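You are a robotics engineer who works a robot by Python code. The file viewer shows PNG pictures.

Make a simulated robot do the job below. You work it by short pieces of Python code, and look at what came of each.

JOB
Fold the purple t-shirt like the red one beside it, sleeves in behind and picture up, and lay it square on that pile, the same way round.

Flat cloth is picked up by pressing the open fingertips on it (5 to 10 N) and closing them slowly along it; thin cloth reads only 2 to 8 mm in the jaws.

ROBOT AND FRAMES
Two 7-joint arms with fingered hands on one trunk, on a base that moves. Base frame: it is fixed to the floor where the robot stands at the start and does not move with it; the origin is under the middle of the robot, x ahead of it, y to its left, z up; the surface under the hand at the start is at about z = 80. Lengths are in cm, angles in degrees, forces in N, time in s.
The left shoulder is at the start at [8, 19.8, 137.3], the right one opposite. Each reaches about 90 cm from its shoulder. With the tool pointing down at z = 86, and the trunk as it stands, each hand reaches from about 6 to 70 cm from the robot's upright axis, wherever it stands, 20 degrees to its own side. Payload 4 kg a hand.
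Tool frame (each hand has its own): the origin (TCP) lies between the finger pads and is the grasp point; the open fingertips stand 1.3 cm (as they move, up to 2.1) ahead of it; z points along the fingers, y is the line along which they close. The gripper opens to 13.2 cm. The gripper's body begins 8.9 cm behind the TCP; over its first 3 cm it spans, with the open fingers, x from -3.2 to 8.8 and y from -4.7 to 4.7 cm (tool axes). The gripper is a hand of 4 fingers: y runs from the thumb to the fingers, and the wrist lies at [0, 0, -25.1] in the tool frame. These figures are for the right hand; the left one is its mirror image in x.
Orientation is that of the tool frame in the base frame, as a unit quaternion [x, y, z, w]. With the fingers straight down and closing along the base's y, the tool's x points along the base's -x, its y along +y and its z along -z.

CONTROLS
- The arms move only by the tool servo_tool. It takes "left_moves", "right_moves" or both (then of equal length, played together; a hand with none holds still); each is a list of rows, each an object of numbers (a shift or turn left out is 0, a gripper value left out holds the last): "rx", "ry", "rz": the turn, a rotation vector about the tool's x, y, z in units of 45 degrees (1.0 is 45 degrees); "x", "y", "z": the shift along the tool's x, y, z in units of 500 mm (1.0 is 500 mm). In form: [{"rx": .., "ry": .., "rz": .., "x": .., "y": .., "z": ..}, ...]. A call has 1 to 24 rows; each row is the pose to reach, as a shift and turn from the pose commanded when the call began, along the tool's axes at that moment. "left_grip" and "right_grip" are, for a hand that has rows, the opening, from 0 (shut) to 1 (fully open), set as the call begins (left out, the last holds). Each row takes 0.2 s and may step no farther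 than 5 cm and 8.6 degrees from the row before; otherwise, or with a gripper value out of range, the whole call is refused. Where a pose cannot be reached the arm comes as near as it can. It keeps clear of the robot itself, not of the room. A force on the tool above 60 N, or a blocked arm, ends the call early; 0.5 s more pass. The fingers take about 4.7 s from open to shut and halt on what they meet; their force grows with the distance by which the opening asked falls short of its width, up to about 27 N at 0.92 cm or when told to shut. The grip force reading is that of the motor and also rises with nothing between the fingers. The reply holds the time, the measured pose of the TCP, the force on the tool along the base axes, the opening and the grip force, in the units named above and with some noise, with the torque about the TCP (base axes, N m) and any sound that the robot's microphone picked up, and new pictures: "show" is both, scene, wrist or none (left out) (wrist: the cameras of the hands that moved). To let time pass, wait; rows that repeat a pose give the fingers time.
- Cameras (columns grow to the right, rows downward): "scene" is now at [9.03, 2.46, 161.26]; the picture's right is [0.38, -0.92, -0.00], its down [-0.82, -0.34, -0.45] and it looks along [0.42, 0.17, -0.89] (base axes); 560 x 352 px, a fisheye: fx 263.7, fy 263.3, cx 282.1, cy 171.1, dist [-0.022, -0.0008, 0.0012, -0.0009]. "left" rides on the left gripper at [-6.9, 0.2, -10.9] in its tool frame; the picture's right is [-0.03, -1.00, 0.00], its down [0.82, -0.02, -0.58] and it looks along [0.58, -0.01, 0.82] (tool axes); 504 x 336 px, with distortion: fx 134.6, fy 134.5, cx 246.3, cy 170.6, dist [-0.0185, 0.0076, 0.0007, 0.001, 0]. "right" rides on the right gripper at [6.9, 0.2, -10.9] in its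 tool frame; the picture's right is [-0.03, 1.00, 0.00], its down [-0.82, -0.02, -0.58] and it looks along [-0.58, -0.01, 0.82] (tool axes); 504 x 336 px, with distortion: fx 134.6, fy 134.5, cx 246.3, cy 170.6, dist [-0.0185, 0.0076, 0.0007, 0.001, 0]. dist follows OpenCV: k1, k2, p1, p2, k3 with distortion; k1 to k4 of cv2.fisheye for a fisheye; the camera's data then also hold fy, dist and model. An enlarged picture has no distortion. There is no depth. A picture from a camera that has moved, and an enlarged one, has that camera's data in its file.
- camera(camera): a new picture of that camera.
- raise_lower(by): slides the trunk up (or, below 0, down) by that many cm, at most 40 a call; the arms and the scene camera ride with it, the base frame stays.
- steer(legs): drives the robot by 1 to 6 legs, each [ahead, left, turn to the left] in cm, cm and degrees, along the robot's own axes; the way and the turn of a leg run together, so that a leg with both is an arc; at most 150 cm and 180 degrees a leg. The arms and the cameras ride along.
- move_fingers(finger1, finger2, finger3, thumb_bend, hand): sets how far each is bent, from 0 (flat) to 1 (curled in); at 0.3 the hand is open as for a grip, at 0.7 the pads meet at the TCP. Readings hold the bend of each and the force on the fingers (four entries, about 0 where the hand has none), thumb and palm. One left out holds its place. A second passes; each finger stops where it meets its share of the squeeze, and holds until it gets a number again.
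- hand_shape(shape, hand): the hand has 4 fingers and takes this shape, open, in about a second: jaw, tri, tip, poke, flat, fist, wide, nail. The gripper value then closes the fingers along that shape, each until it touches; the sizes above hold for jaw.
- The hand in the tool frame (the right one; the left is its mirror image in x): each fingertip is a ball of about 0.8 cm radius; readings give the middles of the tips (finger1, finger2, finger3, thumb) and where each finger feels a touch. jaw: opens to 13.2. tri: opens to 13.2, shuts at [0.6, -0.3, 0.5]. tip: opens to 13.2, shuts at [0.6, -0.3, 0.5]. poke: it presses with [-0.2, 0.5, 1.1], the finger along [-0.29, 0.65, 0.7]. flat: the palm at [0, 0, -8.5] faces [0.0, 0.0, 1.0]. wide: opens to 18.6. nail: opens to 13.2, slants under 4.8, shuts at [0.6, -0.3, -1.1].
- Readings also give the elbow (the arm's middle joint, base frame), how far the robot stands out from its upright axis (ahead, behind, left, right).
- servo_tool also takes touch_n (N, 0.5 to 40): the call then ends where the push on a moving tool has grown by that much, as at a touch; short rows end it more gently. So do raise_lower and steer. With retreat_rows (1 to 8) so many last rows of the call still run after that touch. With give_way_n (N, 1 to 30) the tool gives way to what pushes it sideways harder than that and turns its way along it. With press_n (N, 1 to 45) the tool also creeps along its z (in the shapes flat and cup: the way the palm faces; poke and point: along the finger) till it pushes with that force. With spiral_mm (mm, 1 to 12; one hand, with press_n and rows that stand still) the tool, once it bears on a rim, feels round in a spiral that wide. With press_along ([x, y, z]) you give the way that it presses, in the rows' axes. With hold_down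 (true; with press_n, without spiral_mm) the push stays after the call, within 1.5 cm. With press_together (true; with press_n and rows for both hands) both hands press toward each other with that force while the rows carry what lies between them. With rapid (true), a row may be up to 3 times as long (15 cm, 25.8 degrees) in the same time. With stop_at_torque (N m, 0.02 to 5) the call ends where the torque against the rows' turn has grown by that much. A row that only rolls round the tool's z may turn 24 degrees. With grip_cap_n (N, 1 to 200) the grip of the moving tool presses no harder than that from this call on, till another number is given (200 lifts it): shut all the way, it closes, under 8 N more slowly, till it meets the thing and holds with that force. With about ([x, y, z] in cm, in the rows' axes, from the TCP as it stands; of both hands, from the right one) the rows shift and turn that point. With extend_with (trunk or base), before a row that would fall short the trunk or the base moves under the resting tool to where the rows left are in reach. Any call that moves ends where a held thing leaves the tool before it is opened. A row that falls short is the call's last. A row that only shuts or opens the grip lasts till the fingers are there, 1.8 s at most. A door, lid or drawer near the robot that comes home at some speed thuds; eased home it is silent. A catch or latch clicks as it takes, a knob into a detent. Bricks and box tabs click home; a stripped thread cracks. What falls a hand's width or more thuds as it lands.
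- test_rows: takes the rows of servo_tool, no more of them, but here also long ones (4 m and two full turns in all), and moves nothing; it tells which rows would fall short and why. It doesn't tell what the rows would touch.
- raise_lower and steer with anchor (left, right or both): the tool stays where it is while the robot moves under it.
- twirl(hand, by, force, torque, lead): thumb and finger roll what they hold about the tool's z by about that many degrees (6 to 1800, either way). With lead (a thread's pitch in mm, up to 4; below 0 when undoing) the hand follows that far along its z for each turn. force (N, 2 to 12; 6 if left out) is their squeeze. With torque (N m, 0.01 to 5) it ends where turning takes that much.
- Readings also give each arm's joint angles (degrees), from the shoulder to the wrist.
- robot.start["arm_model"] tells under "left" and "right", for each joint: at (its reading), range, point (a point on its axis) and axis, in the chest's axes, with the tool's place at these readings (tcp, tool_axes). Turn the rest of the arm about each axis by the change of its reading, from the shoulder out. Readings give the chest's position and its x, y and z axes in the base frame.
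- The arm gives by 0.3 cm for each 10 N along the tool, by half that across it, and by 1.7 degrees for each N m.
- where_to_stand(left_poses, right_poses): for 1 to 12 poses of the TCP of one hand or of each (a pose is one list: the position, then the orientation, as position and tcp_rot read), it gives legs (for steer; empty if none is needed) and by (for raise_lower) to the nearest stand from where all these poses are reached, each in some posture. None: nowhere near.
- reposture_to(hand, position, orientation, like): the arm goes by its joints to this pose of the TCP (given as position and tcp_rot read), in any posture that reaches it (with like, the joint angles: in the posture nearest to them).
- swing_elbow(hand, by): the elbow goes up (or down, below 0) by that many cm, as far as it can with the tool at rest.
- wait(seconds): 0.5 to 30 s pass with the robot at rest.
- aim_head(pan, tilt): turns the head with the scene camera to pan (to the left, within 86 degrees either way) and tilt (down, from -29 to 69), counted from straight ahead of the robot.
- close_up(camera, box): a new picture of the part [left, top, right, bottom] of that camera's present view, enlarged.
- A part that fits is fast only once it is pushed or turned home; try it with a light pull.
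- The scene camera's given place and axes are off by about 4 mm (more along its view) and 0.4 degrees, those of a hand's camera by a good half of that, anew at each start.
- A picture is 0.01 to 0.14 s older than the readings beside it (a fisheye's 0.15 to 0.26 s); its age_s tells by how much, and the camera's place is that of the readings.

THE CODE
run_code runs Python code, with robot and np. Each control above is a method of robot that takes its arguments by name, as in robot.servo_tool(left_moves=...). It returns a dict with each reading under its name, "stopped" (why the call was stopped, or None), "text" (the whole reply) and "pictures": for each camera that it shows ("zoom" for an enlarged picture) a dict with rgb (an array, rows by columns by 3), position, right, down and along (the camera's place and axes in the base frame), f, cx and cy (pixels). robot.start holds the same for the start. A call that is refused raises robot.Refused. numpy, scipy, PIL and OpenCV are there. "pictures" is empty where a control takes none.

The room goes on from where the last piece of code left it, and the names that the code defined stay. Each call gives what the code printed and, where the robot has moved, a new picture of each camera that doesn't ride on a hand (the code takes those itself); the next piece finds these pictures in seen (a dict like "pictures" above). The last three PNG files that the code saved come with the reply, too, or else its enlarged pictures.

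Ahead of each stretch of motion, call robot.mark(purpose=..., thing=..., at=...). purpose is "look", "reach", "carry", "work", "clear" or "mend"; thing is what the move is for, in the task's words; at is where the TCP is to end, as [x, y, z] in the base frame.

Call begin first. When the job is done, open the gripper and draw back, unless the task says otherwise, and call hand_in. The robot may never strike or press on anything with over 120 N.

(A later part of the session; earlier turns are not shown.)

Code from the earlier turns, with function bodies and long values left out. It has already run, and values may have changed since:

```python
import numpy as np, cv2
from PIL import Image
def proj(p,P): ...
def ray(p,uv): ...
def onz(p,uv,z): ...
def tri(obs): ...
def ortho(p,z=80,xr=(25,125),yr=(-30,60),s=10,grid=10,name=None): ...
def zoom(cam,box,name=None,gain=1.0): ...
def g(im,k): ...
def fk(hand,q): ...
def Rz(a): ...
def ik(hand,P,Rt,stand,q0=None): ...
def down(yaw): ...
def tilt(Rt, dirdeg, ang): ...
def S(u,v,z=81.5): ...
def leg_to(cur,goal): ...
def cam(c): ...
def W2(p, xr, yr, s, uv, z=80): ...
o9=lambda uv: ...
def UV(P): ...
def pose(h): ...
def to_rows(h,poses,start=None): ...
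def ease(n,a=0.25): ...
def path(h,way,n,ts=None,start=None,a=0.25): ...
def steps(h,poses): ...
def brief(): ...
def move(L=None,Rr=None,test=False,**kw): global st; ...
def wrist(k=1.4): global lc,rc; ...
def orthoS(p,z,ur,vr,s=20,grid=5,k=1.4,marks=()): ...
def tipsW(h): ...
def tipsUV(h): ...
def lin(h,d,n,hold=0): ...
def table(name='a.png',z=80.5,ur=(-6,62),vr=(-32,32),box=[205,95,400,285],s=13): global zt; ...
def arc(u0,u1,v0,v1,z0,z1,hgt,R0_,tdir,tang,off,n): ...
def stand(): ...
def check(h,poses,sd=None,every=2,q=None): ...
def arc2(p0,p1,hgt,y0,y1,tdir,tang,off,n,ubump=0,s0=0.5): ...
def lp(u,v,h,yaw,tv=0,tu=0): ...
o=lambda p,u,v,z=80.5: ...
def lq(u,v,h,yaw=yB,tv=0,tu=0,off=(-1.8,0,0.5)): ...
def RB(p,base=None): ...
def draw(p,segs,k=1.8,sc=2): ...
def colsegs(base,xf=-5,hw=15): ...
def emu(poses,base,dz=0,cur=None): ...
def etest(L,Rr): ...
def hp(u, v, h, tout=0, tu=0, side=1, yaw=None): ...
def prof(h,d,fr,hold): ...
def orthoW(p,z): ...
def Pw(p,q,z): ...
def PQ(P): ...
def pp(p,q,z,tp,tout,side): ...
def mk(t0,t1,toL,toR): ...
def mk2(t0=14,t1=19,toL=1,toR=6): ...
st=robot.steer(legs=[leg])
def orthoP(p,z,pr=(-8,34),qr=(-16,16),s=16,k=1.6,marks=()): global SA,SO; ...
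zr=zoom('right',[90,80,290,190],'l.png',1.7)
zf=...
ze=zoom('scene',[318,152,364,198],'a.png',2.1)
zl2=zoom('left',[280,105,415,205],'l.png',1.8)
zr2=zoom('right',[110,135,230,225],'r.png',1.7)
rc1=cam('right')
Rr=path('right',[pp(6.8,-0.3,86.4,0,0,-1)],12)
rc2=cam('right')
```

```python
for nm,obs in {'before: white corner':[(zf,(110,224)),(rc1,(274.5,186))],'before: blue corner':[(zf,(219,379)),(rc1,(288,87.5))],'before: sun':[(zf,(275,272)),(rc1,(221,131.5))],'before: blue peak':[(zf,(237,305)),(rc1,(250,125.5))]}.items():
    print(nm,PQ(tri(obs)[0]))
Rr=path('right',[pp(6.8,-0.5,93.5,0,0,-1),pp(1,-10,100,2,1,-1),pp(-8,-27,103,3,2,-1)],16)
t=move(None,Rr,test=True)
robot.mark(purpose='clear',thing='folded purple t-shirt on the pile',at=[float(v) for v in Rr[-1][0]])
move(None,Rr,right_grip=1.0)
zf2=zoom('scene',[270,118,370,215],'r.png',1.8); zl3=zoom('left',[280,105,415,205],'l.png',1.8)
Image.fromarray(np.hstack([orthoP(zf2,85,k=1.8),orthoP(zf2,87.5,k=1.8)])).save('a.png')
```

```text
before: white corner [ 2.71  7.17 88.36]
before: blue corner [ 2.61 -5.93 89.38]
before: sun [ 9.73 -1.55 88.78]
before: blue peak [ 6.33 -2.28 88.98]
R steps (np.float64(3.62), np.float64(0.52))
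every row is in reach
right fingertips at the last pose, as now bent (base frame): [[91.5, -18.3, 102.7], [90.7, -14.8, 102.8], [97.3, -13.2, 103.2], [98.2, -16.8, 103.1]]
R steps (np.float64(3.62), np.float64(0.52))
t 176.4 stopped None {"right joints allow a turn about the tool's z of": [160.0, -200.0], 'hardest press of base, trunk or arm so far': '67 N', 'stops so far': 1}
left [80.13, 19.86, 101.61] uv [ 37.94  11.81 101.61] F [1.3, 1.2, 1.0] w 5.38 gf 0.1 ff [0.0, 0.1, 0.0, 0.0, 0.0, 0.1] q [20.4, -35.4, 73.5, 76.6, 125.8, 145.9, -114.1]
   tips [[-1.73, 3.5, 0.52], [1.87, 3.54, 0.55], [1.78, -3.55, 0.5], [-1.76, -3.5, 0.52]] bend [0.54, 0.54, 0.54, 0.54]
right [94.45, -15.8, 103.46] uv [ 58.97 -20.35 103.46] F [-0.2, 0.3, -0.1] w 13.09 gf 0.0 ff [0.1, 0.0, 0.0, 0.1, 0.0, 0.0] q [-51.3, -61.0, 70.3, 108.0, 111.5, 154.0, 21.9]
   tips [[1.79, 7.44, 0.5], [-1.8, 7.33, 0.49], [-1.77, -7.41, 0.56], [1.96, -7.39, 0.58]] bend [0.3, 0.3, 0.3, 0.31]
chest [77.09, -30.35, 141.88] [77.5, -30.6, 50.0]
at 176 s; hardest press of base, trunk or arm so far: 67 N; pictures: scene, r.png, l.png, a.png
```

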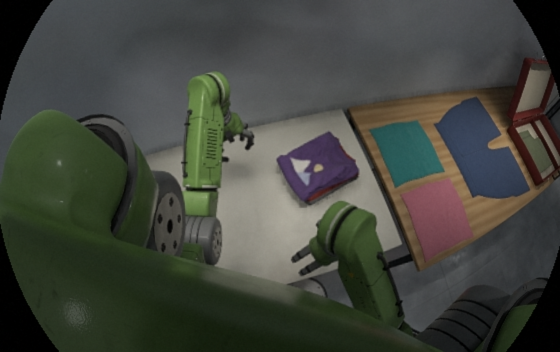

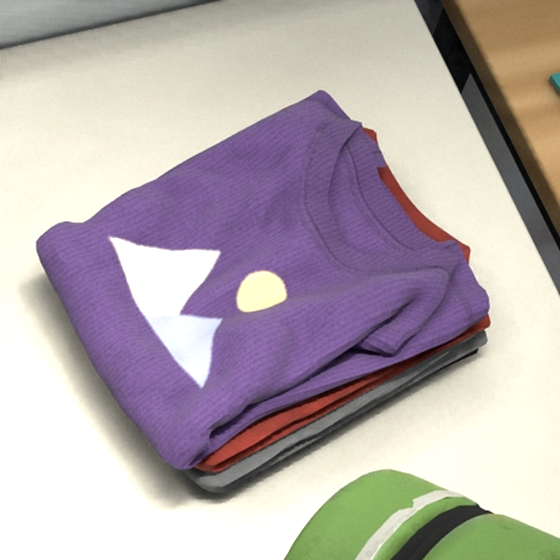

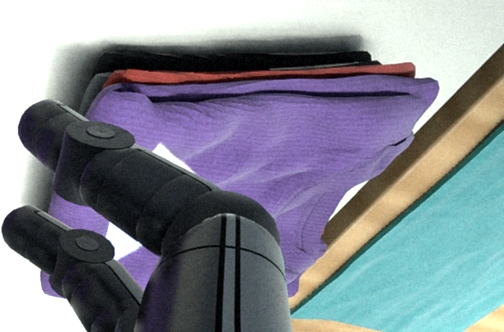

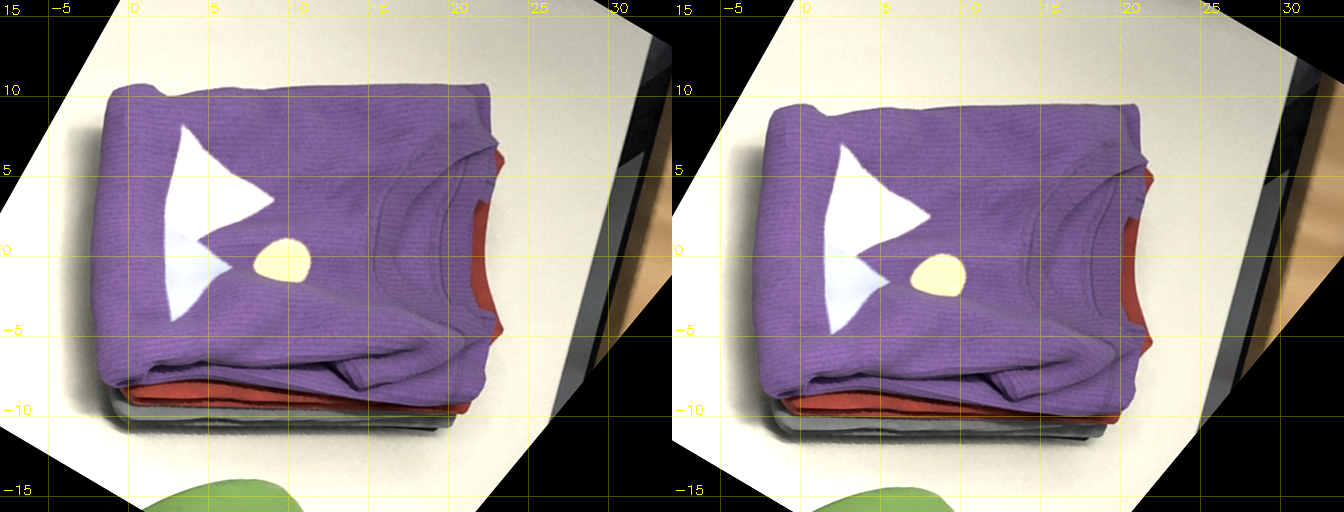

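```python
rc3=cam('right'); Image.fromarray(g(cv2.resize(rc3['rgb'],None,fx=2,fy=2,interpolation=cv2.INTER_CUBIC),1.5)).save('l.png')
c=proj(rc3,Pw(10,0,86)); print(c)
zr3=zoom('right',[float(c[0]-70),float(c[1]-50),float(c[0]+70),float(c[1]+45)],'r.png',1.7)
print(PQ(tri([(zf2,(109,236)),(zl3,(162,143))])[0]))
```

```text
[196.96710182 201.52691981]
[ 2.15  6.31 89.08]
at 176 s; hardest press of base, trunk or arm so far: 67 N; pictures: l.png, r.png
```

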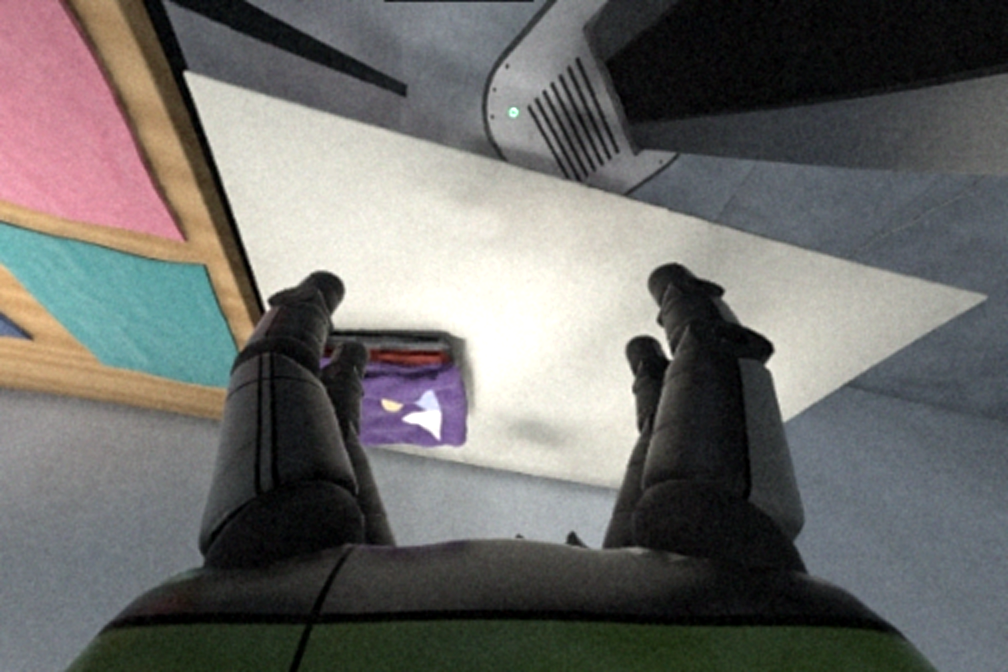

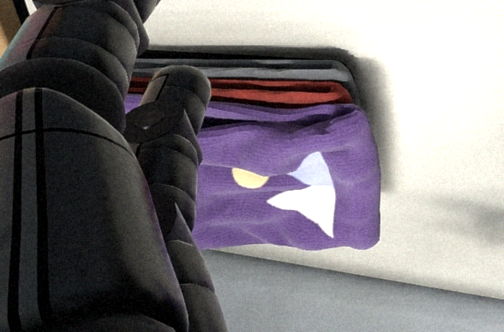

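```python
Rr=path('right',[pp(2,-14,98,2,1,-1),pp(8.3,-5.2,92.2,0,0,-1)],13)
etest(None,Rr+[pp(8.3,-5.4,86.4,0,0,-1)])
robot.mark(purpose='work',thing='folded purple t-shirt: pat its near side flat',at=[float(v) for v in Pw(8.3,-5.4,87.1)])
move(None,Rr,right_grip=7/13.2)
rc4=cam('right'); Image.fromarray(g(cv2.resize(rc4['rgb'],None,fx=2,fy=2,interpolation=cv2.INTER_CUBIC),1.5)).save('l.png')
Image.fromarray(orthoP(rc4,88.3,marks=[PQ(t) for t in tipsW('right')])).save('a.png')
print('blue corner',PQ(tri([(zf2,(203,387)),(zr3,(320,151))])[0]))
```

```text
every row is in reach
R steps (np.float64(2.79), np.float64(0.5))
t 179.9 stopped None {"right joints allow a turn about the tool's z of": [150.0, -200.0], 'hardest press of base, trunk or arm so far': '67 N', 'stops so far': 1}
left [80.1, 19.94, 101.57] uv [ 37.89  11.89 101.57] F [1.3, 1.2, 1.0] w 5.38 gf 0.1 ff [0.1, 0.0, 0.1, 0.1, 0.0, 0.0] q [20.5, -35.6, 73.6, 76.8, 125.8, 146.0, -114.2]
   tips [[-1.73, 3.5, 0.52], [1.87, 3.54, 0.55], [1.78, -3.55, 0.5], [-1.76, -3.5, 0.52]] bend [0.54, 0.54, 0.54, 0.54]
right [105.35, 9.32, 92.63] uv [64.73  6.42 92.63] F [-1.2, 0.6, 0.2] w 6.98 gf 0.0 ff [0.0, 0.1, 0.0, 0.0, 0.0, 0.1] q [-30.2, 6.5, 38.0, 56.1, 135.8, 125.7, 22.5]
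   tips [[1.83, 4.33, 0.45], [-1.87, 4.33, 0.51], [-1.81, -4.33, 0.66], [1.96, -4.25, 0.54]] bend [0.49, 0.49, 0.49, 0.49]
chest [77.12, -30.17, 141.88] [77.5, -30.6, 50.0]
blue corner [ 2.27 -4.85 87.31]
at 180 s; hardest press of base, trunk or arm so far: 67 N; pictures: scene, l.png, a.png
```

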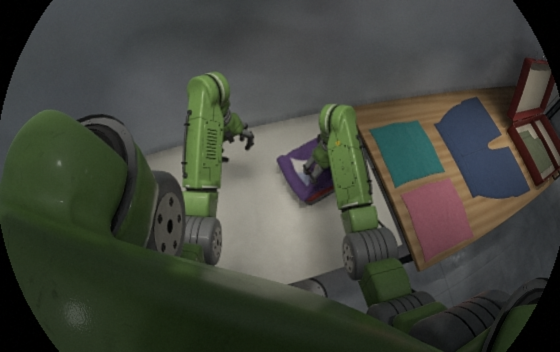

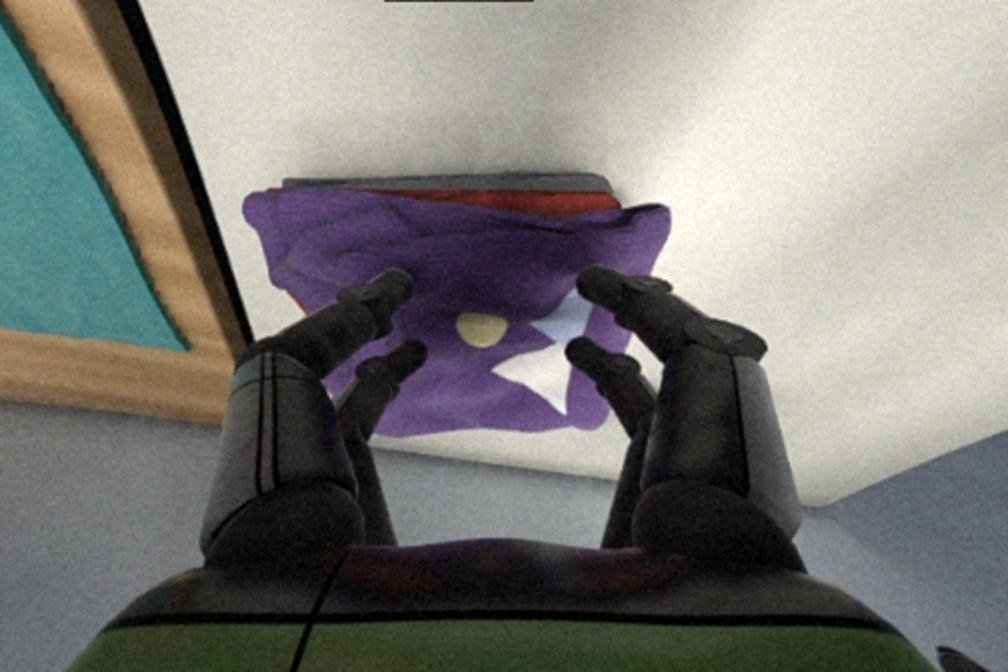

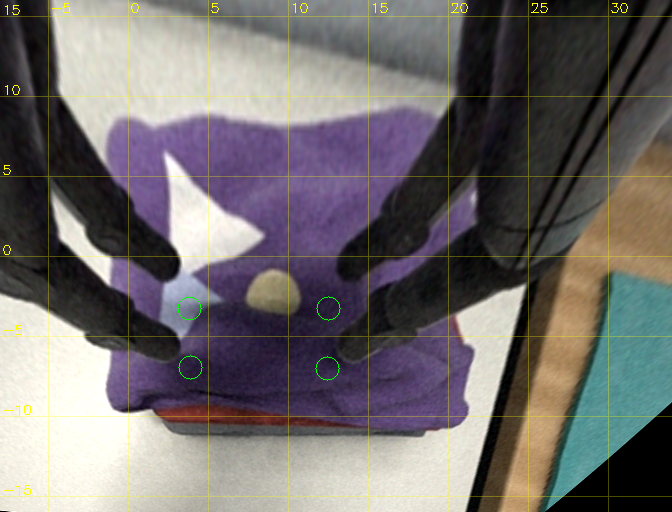

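```python
Rr=path('right',[pp(8.3,-5.2,89,0,0,-1),pp(8.3,-5.9,86.5,0,0,-1)],11)
move(None,Rr,touch_n=7); print(PQ(st['right_position']))
Rr=path('right',[pp(8.3,-6.1,93,0,0,-1),pp(2,-14,99.5,2,1,-1),pp(-8,-27,103,3,2,-1)],16)
PL,RL=pose('left'); L=[(PL,RL)]*16
robot.mark(purpose='clear',thing='folded purple t-shirt on the pile',at=[float(v) for v in Rr[-1][0]])
move(None,Rr)
zf3=zoom('scene',[270,118,370,215],'r.png',1.8); zl4=zoom('left',[280,105,415,205]); zr4=zoom('right',[127,151,267,246])
Image.fromarray(g(np.vstack([zl4['rgb'],zr4['rgb']]),1.7)).save('l.png')
Image.fromarray(np.hstack([orthoP(zf3,85,k=1.8),orthoP(zf3,87.5,k=1.8)])).save('a.png')
```

```text
R steps (np.float64(0.64), np.float64(0.08))
t 183.0 stopped None {"right joints allow a turn about the tool's z of": [140.0, -210.0], 'hardest press of base, trunk or arm so far': '67 N', 'stops so far': 1}
left [80.1, 19.94, 101.57] uv [ 37.89  11.89 101.57] F [1.2, 1.2, 1.0] w 5.38 gf 0.0 ff [0.0, 0.0, 0.0, 0.0, 0.1, 0.0] q [20.5, -35.5, 73.5, 76.7, 125.8, 145.9, -114.2]
   tips [[-1.73, 3.5, 0.52], [1.87, 3.54, 0.55], [1.78, -3.55, 0.5], [-1.76, -3.5, 0.52]] bend [0.54, 0.54, 0.54, 0.54]
right [105.65, 8.55, 87.12] uv [65.18  5.72 87.12] F [-0.3, 1.8, 3.5] w 6.98 gf 0.2 ff [0.0, 0.0, 0.0, 0.1, 0.0, 0.0] q [-29.7, 7.7, 30.1, 55.5, 142.4, 113.9, 29.3]
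   tips [[1.83, 4.33, 0.45], [-1.87, 4.33, 0.51], [-1.81, -4.33, 0.66], [1.96, -4.25, 0.54]] bend [0.49, 0.49, 0.49, 0.49]
chest [77.1, -30.18, 141.88] [77.5, -30.6, 50.0]
[ 8.32 -5.93 87.12]
R steps (np.float64(3.21), np.float64(0.5))
t 187.5 stopped None {"right joints allow a turn about the tool's z of": [160.0, -200.0], 'hardest press of base, trunk or arm so far': '67 N', 'stops so far': 1}
left [80.1, 19.87, 101.63] uv [ 37.91  11.82 101.63] F [0.0, 2.1, -0.4] w 5.38 gf 0.0 ff [0.1, 0.0, 0.0, 0.0, 0.0, 0.1] q [20.5, -34.3, 71.2, 78.0, 125.4, 146.4, -114.5]
   tips [[-1.73, 3.5, 0.52], [1.87, 3.54, 0.55], [1.78, -3.55, 0.5], [-1.76, -3.5, 0.52]] bend [0.54, 0.54, 0.54, 0.54]
right [94.46, -15.61, 103.41] uv [ 58.94 -20.16 103.41] F [-0.6, 0.3, 1.2] w 6.94 gf 0.1 ff [0.1, 0.0, 0.0, 0.0, 0.1, 0.0] q [-51.2, -59.9, 69.3, 107.6, 111.7, 153.8, 21.8]
   tips [[1.83, 4.33, 0.45], [-1.87, 4.33, 0.51], [-1.78, -4.27, 0.5], [1.96, -4.25, 0.54]] bend [0.49, 0.49, 0.49, 0.49]
chest [77.09, -30.33, 142.27] [77.5, -30.6, 50.0]
at 187 s; hardest press of base, trunk or arm so far: 67 N; pictures: scene, r.png, l.png, a.png
```

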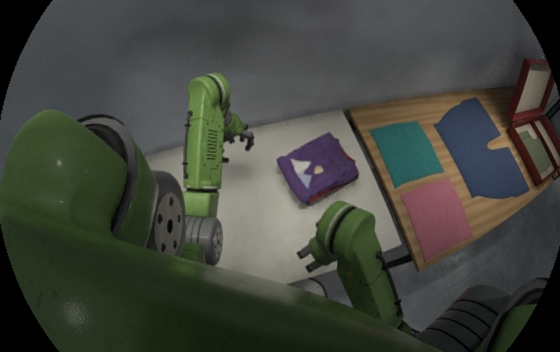

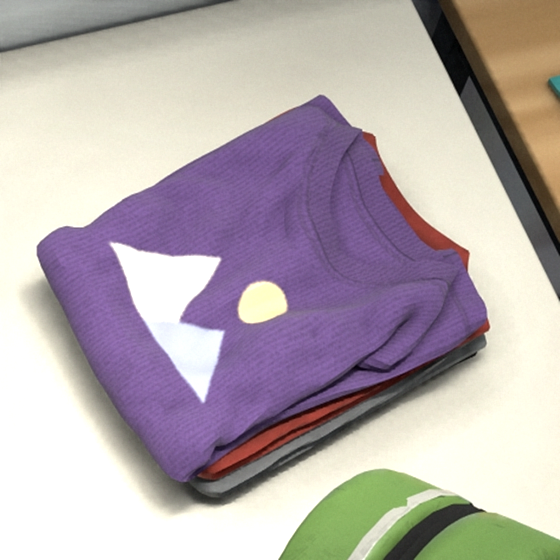

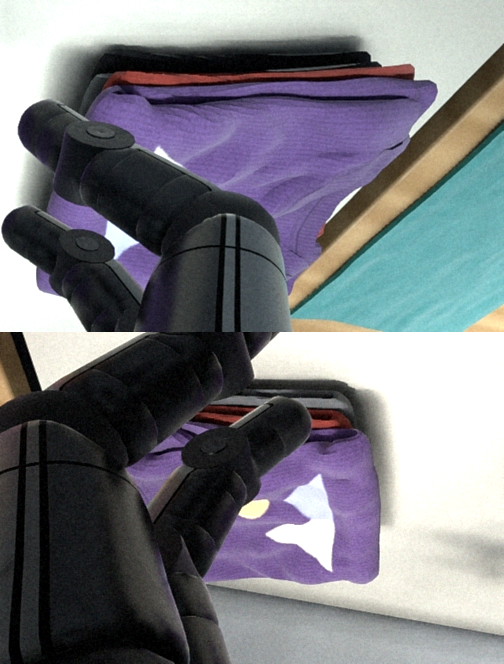

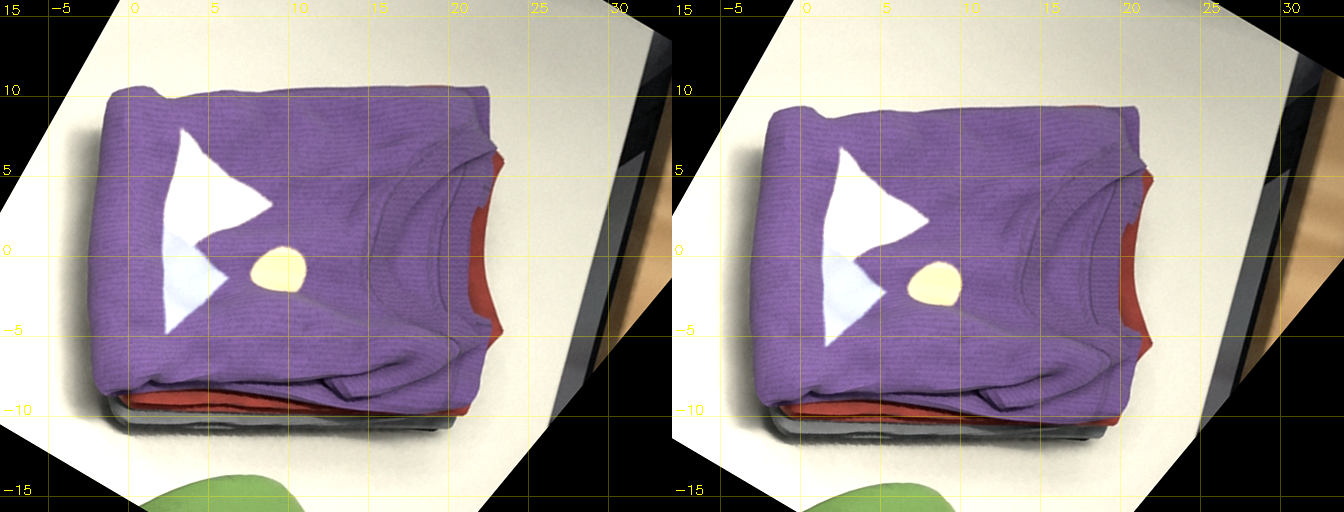

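```python
move(lin('left',[0,0,0],1,1),lin('right',[0,0,0],1,1),left_grip=1.0,right_grip=1.0)
zf4=zoom('scene',[270,118,370,215],'r.png',1.8)
print('change',np.abs(cv2.GaussianBlur(zf4['rgb'].astype(float),(9,9),2)-cv2.GaussianBlur(zf3['rgb'].astype(float),(9,9),2))[60:460].mean())
for nm,obs in {'white corner':[(zf3,(110,241)),(zl4,(161,146)),(zr4,(332,571-332))],'blue corner':[(zf3,(204,402)),(zr4,(318,474-332))],'white peak':[(zf3,(221,257)),(zr4,(265,534-332))]}.items(): print(nm,PQ(tri(obs)[0]))
zoom('scene',[230,80,560,290],'a.png',1.5)
```

```text
L steps (np.float64(0.0), np.float64(0.0))
R steps (np.float64(0.0), np.float64(0.0))
t 189.0 stopped None {'left_mean force': [-0.04, 2.09, -0.48], 'right_mean force': [-0.41, 0.18, 0.95], "left joints allow a turn about the tool's z of": [60.0, -300.0], "right joints allow a turn about the tool's z of": [160.0, -200.0], 'hardest press of base, trunk or arm so far': '67 N', 'stops so far': 1}
left [80.1, 19.87, 101.63] uv [ 37.91  11.82 101.63] F [-0.1, 2.1, -0.5] w 13.18 gf 0.0 ff [0.0, 0.0, 0.0, 0.0, 0.1, 0.0] q [20.5, -34.3, 71.2, 78.0, 125.4, 146.4, -114.5]
   tips [[-1.83, 7.35, 0.55], [1.8, 7.44, 0.47], [1.84, -7.39, 0.5], [-1.81, -7.38, 0.63]] bend [0.3, 0.3, 0.3, 0.3]
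right [94.46, -15.64, 103.37] uv [ 58.95 -20.19 103.37] F [-0.4, 0.2, 0.9] w 13.18 gf 0.0 ff [0.0, 0.0, 0.0, 0.0, 0.1, 0.0] q [-51.2, -59.9, 69.2, 107.7, 111.8, 153.7, 21.8]
   tips [[1.82, 7.49, 0.59], [-1.82, 7.35, 0.51], [-1.77, -7.35, 0.49], [1.88, -7.31, 0.62]] bend [0.3, 0.29, 0.3, 0.3]
chest [77.09, -30.33, 142.26] [77.5, -30.6, 50.0]
change 0.3513171508088153
white corner [ 2.43  6.06 88.71]
blue corner [ 2.29 -5.37 86.56]
white peak [ 8.56  2.3  87.21]
at 189 s; hardest press of base, trunk or arm so far: 67 N; pictures: scene, r.png, a.png
```

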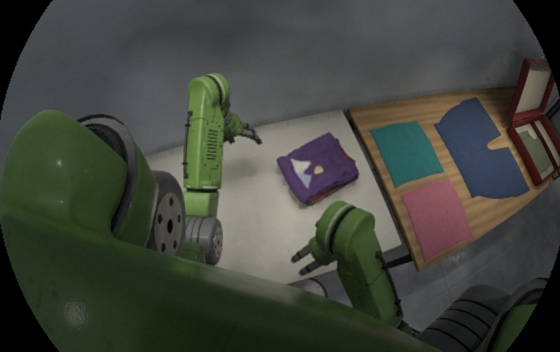

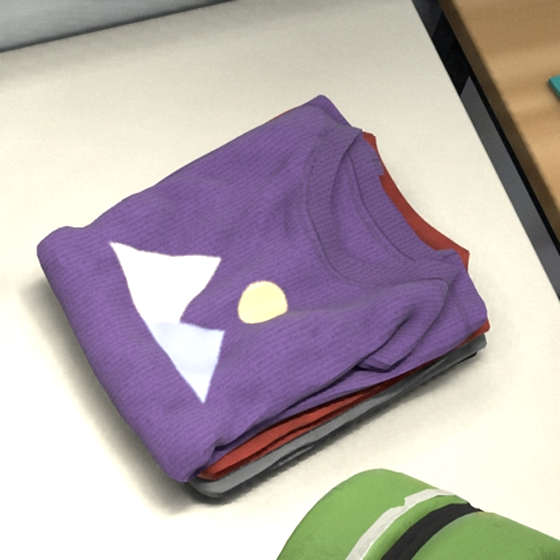

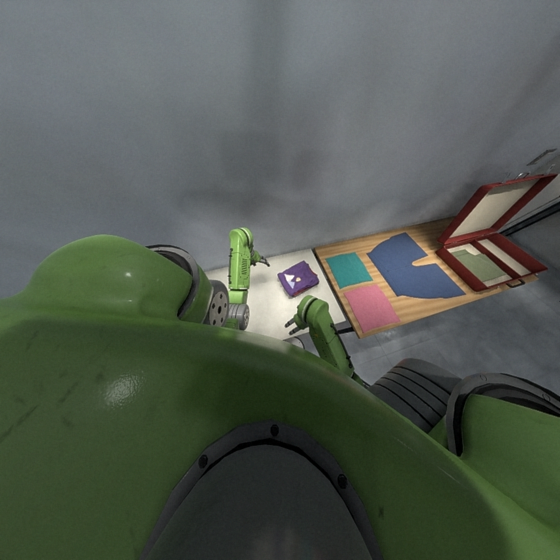

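Request:
hand_in()

```text
Handed in.
```

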